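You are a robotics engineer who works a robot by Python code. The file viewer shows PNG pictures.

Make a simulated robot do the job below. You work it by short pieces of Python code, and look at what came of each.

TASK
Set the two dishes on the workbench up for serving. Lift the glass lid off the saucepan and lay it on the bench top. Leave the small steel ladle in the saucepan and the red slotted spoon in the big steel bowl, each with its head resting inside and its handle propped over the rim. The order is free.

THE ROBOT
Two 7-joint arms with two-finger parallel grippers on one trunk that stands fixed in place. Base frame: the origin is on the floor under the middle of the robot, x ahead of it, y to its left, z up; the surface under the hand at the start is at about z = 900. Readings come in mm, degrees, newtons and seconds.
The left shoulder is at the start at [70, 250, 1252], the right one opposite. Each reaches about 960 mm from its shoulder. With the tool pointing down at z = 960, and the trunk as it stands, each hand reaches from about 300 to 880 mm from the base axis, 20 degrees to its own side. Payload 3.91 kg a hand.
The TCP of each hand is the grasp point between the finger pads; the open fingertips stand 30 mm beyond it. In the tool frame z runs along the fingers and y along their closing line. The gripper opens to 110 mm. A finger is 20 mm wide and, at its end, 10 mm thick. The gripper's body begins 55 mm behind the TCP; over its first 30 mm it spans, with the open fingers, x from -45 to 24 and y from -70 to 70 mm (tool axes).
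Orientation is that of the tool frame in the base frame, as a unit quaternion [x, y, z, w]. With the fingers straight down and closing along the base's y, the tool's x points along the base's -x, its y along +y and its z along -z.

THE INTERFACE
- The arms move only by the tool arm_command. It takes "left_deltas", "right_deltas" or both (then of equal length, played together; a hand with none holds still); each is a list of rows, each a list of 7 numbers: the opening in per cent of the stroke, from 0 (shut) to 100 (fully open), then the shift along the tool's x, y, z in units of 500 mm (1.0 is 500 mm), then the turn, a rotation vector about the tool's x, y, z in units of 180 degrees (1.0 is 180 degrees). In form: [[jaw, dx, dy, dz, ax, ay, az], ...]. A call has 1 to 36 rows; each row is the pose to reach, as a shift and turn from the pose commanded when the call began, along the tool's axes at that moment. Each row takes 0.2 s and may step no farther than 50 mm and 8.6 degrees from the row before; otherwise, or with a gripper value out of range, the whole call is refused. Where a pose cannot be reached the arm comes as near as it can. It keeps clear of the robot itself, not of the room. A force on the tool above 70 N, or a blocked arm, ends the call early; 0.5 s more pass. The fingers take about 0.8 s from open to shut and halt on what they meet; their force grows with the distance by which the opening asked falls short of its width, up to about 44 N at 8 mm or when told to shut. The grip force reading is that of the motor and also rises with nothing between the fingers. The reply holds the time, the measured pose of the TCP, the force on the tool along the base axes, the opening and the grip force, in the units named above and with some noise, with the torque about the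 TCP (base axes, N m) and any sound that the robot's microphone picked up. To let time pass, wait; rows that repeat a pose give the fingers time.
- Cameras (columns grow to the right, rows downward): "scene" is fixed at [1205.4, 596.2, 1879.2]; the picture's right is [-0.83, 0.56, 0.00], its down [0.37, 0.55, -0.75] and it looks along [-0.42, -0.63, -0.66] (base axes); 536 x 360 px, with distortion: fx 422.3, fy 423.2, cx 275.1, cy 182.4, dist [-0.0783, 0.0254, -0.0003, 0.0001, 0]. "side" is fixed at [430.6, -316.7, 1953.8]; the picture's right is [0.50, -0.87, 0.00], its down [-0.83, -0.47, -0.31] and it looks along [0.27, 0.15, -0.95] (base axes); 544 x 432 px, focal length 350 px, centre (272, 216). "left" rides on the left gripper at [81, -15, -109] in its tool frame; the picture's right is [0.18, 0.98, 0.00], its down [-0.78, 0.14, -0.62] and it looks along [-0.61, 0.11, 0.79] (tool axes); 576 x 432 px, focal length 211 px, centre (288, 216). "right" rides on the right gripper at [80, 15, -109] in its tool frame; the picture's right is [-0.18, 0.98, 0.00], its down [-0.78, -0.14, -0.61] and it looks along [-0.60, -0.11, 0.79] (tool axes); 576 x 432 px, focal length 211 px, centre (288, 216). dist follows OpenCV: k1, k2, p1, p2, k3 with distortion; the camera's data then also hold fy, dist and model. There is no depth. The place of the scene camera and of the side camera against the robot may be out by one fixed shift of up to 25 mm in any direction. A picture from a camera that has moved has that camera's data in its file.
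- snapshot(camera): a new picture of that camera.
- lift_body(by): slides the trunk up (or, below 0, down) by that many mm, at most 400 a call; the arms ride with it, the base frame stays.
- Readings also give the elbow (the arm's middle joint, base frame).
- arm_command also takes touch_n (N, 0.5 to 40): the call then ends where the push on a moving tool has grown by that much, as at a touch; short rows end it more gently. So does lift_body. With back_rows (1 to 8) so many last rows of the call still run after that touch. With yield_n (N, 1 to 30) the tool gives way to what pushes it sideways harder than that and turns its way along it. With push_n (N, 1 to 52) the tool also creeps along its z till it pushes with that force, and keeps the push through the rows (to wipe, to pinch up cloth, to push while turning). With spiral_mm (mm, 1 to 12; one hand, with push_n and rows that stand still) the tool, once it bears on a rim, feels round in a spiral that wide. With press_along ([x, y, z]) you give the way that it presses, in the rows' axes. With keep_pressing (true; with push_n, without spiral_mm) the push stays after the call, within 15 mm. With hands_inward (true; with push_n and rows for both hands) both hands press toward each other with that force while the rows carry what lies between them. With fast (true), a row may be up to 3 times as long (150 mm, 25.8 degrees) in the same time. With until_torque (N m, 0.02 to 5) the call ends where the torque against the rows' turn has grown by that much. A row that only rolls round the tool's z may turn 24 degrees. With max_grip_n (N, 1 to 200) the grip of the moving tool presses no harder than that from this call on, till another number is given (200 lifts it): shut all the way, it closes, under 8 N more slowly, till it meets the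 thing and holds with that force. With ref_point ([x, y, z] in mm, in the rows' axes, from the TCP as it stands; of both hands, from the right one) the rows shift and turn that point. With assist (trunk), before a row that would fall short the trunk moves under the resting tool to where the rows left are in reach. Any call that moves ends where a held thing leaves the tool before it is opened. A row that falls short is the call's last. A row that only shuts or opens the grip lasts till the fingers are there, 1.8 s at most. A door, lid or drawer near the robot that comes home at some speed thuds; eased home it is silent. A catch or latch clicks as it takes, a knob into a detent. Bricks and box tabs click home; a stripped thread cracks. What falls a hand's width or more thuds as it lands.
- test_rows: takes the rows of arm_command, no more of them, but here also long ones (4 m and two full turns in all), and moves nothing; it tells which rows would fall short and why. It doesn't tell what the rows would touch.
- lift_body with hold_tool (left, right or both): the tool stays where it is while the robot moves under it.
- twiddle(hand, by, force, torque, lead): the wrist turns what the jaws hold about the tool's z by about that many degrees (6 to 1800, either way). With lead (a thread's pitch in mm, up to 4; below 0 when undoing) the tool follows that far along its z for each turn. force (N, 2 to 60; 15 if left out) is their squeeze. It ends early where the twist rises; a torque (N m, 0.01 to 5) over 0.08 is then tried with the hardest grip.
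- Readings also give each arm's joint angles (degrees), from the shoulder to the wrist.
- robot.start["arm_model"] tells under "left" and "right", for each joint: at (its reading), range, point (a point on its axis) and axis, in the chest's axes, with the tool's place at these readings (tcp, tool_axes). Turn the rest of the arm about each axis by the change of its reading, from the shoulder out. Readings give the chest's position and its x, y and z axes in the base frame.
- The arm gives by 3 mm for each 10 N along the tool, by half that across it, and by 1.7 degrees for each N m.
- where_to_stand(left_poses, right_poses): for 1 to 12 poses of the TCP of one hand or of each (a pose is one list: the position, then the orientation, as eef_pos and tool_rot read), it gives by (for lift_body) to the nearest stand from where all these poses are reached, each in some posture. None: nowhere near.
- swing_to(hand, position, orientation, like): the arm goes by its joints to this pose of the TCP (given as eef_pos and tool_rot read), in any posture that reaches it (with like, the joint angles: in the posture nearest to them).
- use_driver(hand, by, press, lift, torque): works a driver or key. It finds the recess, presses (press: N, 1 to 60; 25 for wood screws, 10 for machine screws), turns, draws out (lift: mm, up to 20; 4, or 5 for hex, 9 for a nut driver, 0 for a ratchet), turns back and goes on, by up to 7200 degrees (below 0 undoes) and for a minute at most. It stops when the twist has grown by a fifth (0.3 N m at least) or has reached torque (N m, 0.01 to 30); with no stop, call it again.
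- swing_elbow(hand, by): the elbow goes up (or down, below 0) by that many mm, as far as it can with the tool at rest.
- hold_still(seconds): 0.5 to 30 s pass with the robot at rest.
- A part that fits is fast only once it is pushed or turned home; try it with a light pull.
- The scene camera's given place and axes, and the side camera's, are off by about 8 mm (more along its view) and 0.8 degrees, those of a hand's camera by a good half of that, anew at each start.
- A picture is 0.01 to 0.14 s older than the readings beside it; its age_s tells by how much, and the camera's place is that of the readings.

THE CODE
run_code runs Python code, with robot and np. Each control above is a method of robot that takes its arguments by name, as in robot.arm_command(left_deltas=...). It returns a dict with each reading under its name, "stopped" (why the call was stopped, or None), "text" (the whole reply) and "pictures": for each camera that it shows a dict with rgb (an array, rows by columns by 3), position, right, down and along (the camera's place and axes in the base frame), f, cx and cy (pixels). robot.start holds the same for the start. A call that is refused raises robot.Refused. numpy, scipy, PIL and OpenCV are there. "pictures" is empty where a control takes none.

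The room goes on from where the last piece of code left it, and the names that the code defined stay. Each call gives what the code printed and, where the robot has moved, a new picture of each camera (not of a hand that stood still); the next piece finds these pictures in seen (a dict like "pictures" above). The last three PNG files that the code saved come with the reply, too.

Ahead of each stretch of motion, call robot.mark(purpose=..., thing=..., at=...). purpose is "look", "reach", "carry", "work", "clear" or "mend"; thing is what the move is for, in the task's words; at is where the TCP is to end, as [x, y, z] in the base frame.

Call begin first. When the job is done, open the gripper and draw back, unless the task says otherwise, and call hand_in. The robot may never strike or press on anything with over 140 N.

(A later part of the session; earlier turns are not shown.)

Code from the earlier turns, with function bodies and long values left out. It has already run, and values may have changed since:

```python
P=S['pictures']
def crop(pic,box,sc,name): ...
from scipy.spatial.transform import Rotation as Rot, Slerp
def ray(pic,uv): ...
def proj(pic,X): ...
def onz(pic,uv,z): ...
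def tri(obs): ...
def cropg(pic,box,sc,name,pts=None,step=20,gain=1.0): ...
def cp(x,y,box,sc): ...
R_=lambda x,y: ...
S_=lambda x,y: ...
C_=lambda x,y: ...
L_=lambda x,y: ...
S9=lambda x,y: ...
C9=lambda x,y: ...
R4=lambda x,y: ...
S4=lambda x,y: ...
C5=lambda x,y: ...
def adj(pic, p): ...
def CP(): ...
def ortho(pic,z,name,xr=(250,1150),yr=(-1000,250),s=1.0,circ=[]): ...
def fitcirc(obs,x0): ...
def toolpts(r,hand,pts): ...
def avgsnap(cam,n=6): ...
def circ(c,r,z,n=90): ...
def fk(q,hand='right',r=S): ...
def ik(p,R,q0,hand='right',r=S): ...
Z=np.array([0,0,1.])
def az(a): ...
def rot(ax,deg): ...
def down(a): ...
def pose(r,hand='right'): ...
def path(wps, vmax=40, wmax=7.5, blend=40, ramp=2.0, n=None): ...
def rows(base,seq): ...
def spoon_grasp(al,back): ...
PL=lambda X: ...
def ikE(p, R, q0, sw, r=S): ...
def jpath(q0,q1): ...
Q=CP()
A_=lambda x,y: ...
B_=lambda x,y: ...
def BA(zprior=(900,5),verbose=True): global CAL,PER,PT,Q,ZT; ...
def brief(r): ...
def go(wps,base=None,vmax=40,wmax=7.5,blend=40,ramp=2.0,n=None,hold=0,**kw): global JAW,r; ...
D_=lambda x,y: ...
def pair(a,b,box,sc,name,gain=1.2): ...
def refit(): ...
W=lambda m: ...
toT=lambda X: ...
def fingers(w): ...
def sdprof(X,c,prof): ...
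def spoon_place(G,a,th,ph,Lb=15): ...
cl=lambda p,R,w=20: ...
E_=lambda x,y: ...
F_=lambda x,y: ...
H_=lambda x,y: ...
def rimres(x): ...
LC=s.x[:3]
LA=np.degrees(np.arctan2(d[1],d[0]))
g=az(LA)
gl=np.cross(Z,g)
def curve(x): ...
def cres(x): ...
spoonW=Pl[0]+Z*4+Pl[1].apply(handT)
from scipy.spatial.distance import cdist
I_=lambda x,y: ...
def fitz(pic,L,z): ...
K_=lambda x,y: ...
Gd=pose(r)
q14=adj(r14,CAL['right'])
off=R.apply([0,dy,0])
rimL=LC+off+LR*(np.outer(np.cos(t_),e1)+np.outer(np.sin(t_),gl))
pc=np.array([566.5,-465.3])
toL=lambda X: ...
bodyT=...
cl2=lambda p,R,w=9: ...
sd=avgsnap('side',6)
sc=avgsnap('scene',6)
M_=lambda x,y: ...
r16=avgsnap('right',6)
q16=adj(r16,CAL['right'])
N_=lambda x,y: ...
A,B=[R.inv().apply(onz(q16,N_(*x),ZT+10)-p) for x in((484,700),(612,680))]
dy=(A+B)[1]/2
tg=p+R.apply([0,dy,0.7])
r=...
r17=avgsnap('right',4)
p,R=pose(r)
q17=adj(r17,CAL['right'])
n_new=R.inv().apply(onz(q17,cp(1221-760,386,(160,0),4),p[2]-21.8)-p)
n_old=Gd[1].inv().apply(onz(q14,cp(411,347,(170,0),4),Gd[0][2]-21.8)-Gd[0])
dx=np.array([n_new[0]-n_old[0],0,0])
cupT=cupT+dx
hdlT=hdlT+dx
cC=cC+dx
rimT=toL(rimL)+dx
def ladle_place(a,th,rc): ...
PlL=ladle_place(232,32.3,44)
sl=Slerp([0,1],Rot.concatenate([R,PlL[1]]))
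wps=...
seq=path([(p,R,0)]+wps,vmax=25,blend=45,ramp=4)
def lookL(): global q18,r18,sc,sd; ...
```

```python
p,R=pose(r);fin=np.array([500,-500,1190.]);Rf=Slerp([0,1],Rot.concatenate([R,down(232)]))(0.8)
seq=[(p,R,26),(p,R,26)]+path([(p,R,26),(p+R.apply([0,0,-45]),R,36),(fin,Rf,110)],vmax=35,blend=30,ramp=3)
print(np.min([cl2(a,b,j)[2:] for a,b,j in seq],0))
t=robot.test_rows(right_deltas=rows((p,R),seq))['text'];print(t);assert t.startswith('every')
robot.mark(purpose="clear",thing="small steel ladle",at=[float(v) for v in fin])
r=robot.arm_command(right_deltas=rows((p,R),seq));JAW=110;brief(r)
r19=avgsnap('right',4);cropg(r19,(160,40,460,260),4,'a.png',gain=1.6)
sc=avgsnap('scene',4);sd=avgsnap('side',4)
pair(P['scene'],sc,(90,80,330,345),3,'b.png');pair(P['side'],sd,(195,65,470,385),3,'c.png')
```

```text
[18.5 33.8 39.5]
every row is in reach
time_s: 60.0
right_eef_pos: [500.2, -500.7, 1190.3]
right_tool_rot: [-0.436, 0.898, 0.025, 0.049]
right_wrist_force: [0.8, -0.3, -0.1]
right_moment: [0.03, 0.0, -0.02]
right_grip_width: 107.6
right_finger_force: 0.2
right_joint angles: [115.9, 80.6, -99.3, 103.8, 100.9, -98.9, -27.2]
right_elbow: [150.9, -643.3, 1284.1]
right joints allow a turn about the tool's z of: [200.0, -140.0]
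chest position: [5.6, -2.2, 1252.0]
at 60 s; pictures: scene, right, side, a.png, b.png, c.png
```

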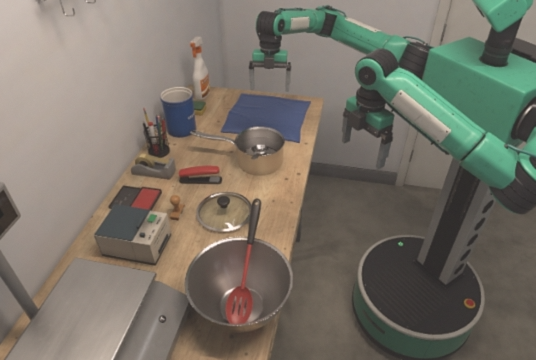

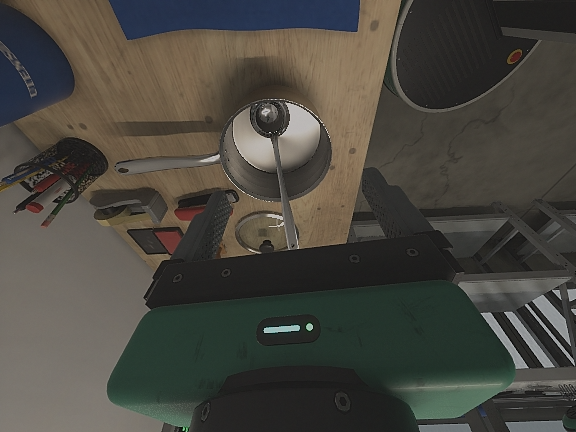

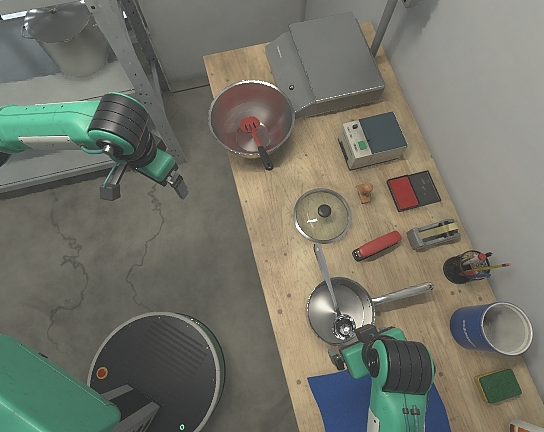

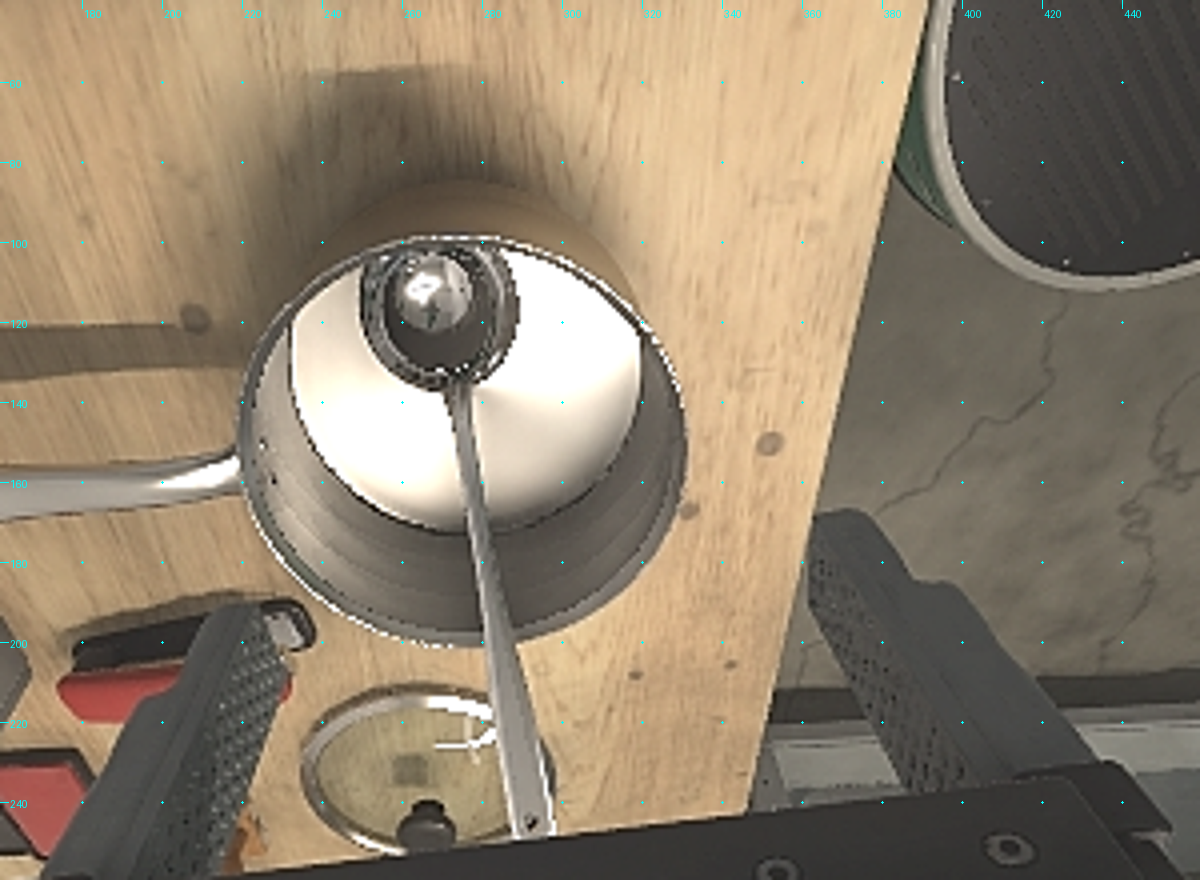

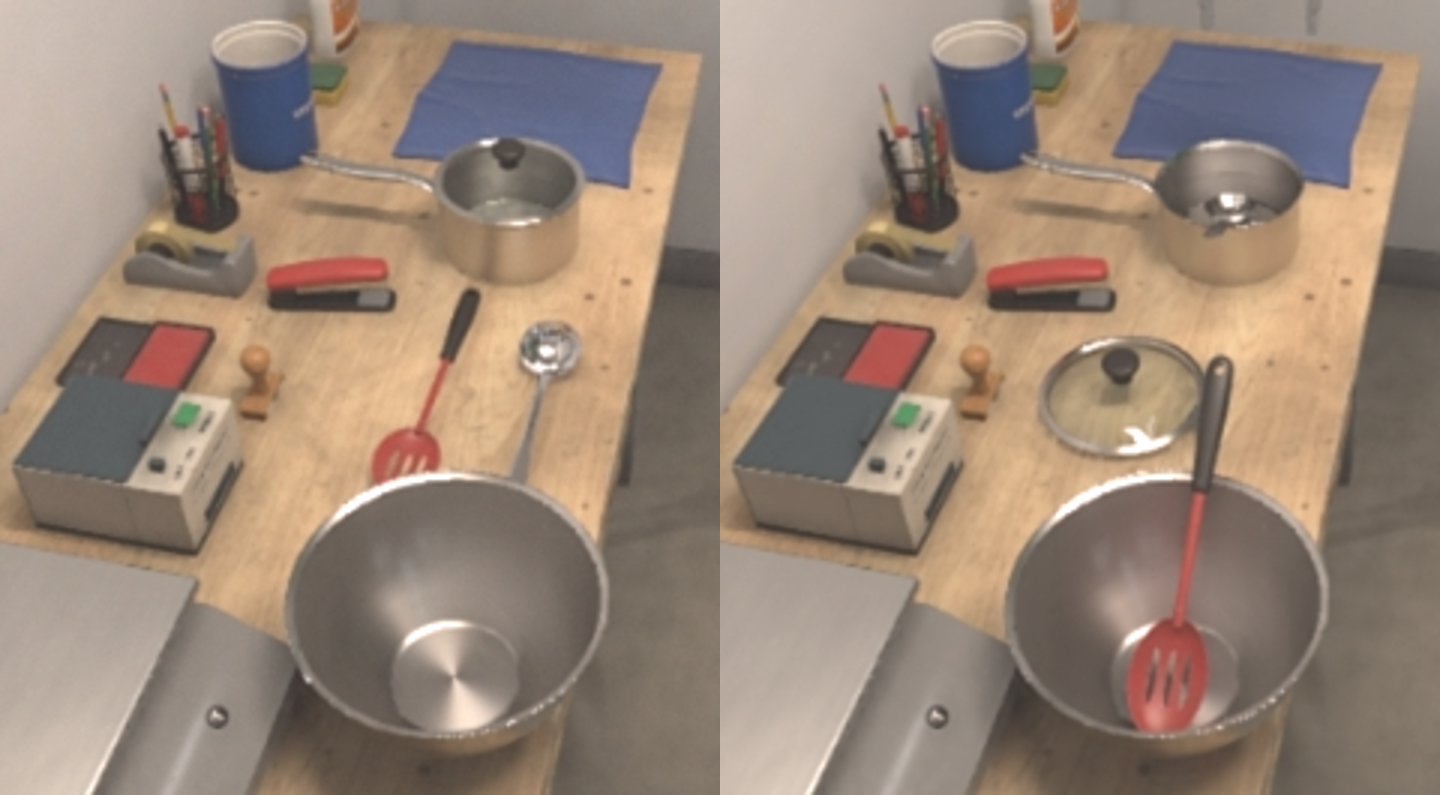

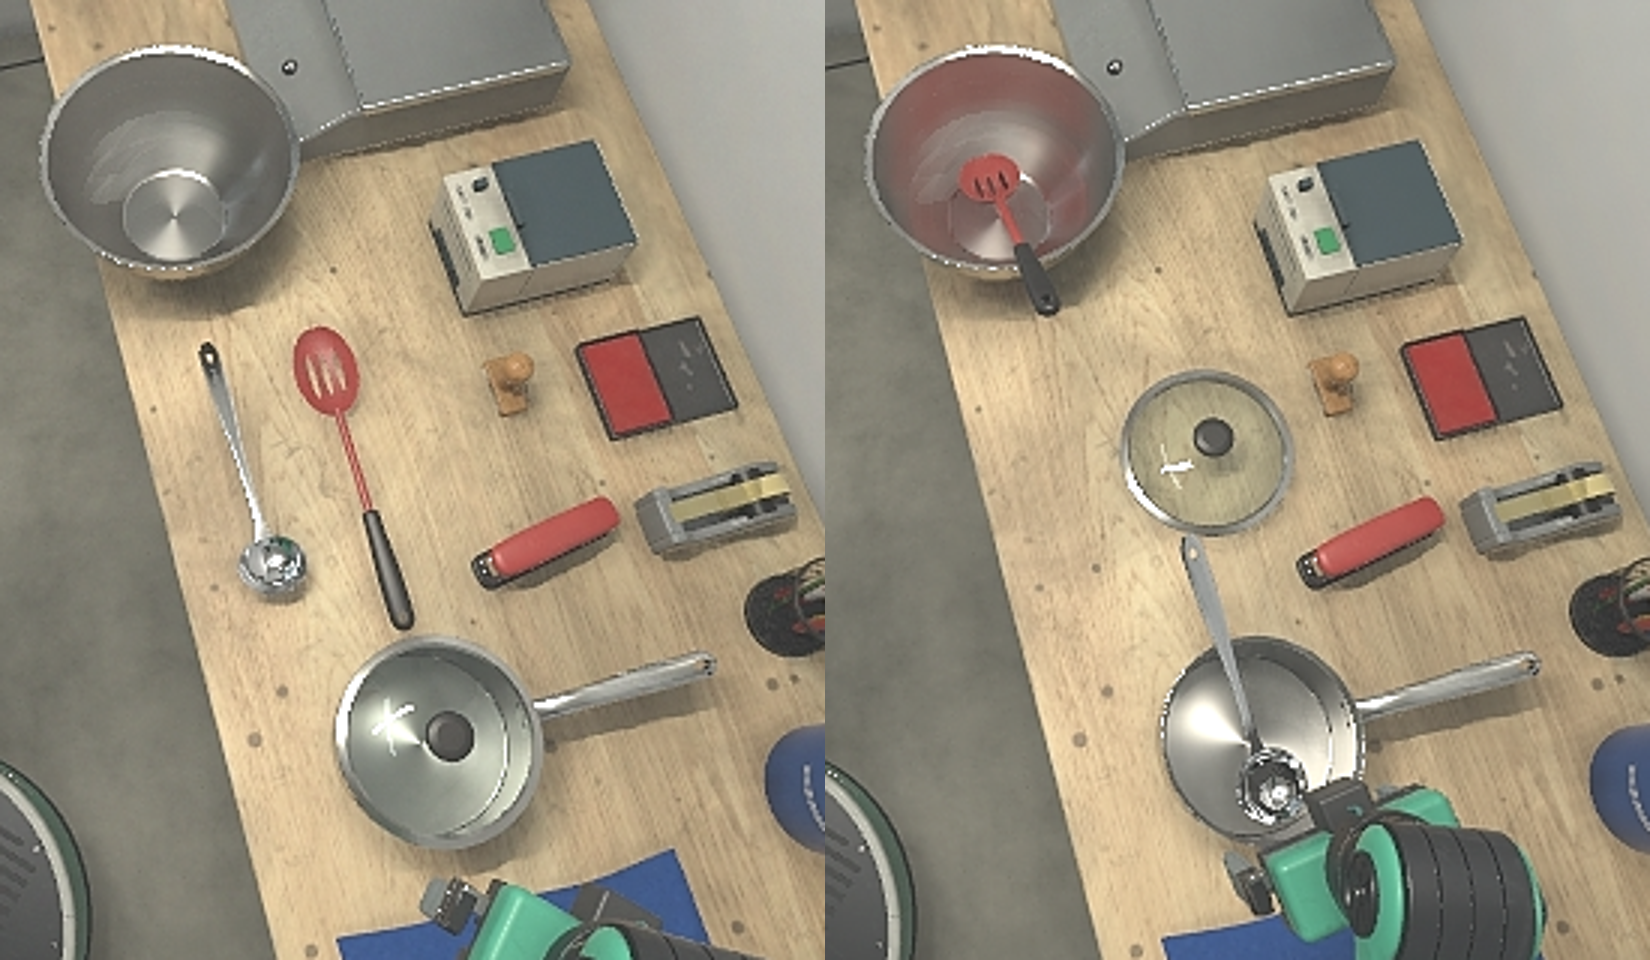

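```python
q19=adj(r19,CAL['right']);O_=lambda x,y:cp(x,y,(160,40),4);T_=lambda x,y:cp(x-825,y,(195,65),3)
for n,a,b in(('hole',(531,822),(1192,553)),('neck',(458,384),(1256,748))):
    X,e=tri([(q19,O_(*a)),(Q['side'],T_(*b))]);print(n,X,'r',np.hypot(*(X[:2]-pc)).round(),e)
sd2=avgsnap('side',4);pair(sd,sd2,(200,70,390,360),4,'a.png')
```

```text
hole [ 670.  -335.6 1035. ] r 166.0 [0.6, 0.6]
neck [ 564.9 -473.7  917.1] r 9.0 [0.9, 0.9]
at 60 s; pictures: a.png
```

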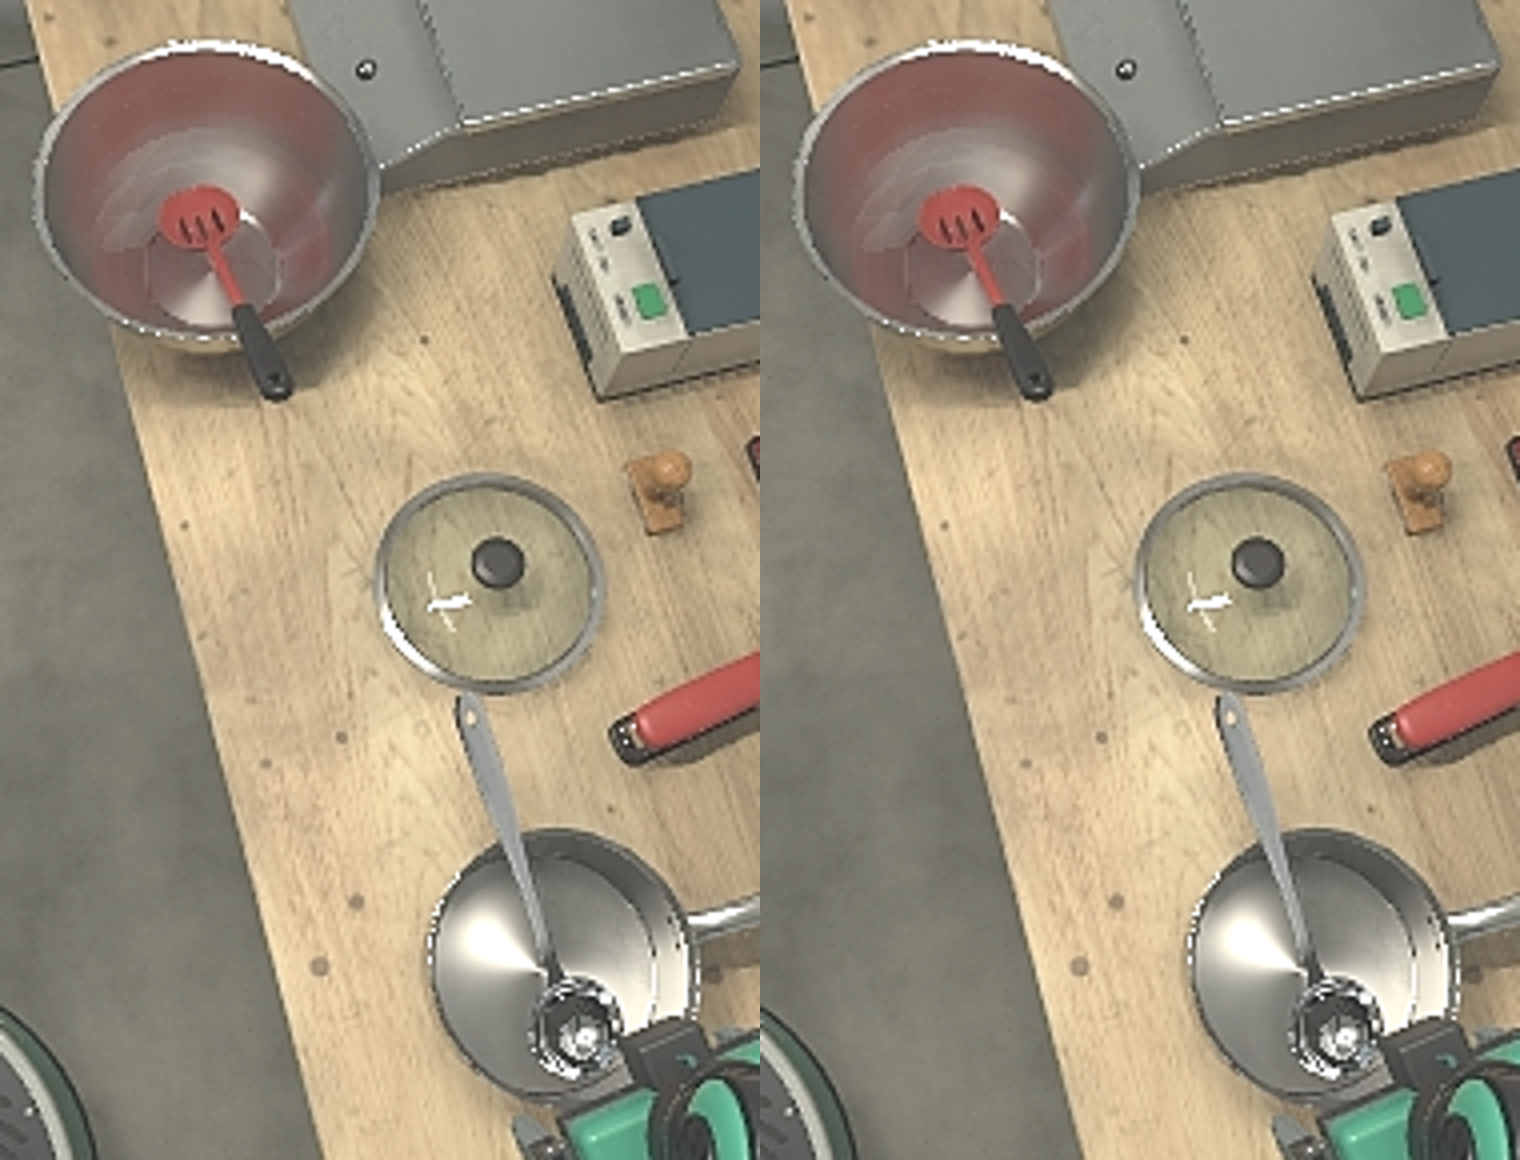

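Request:
hand_in()

```text
Handed in.
```

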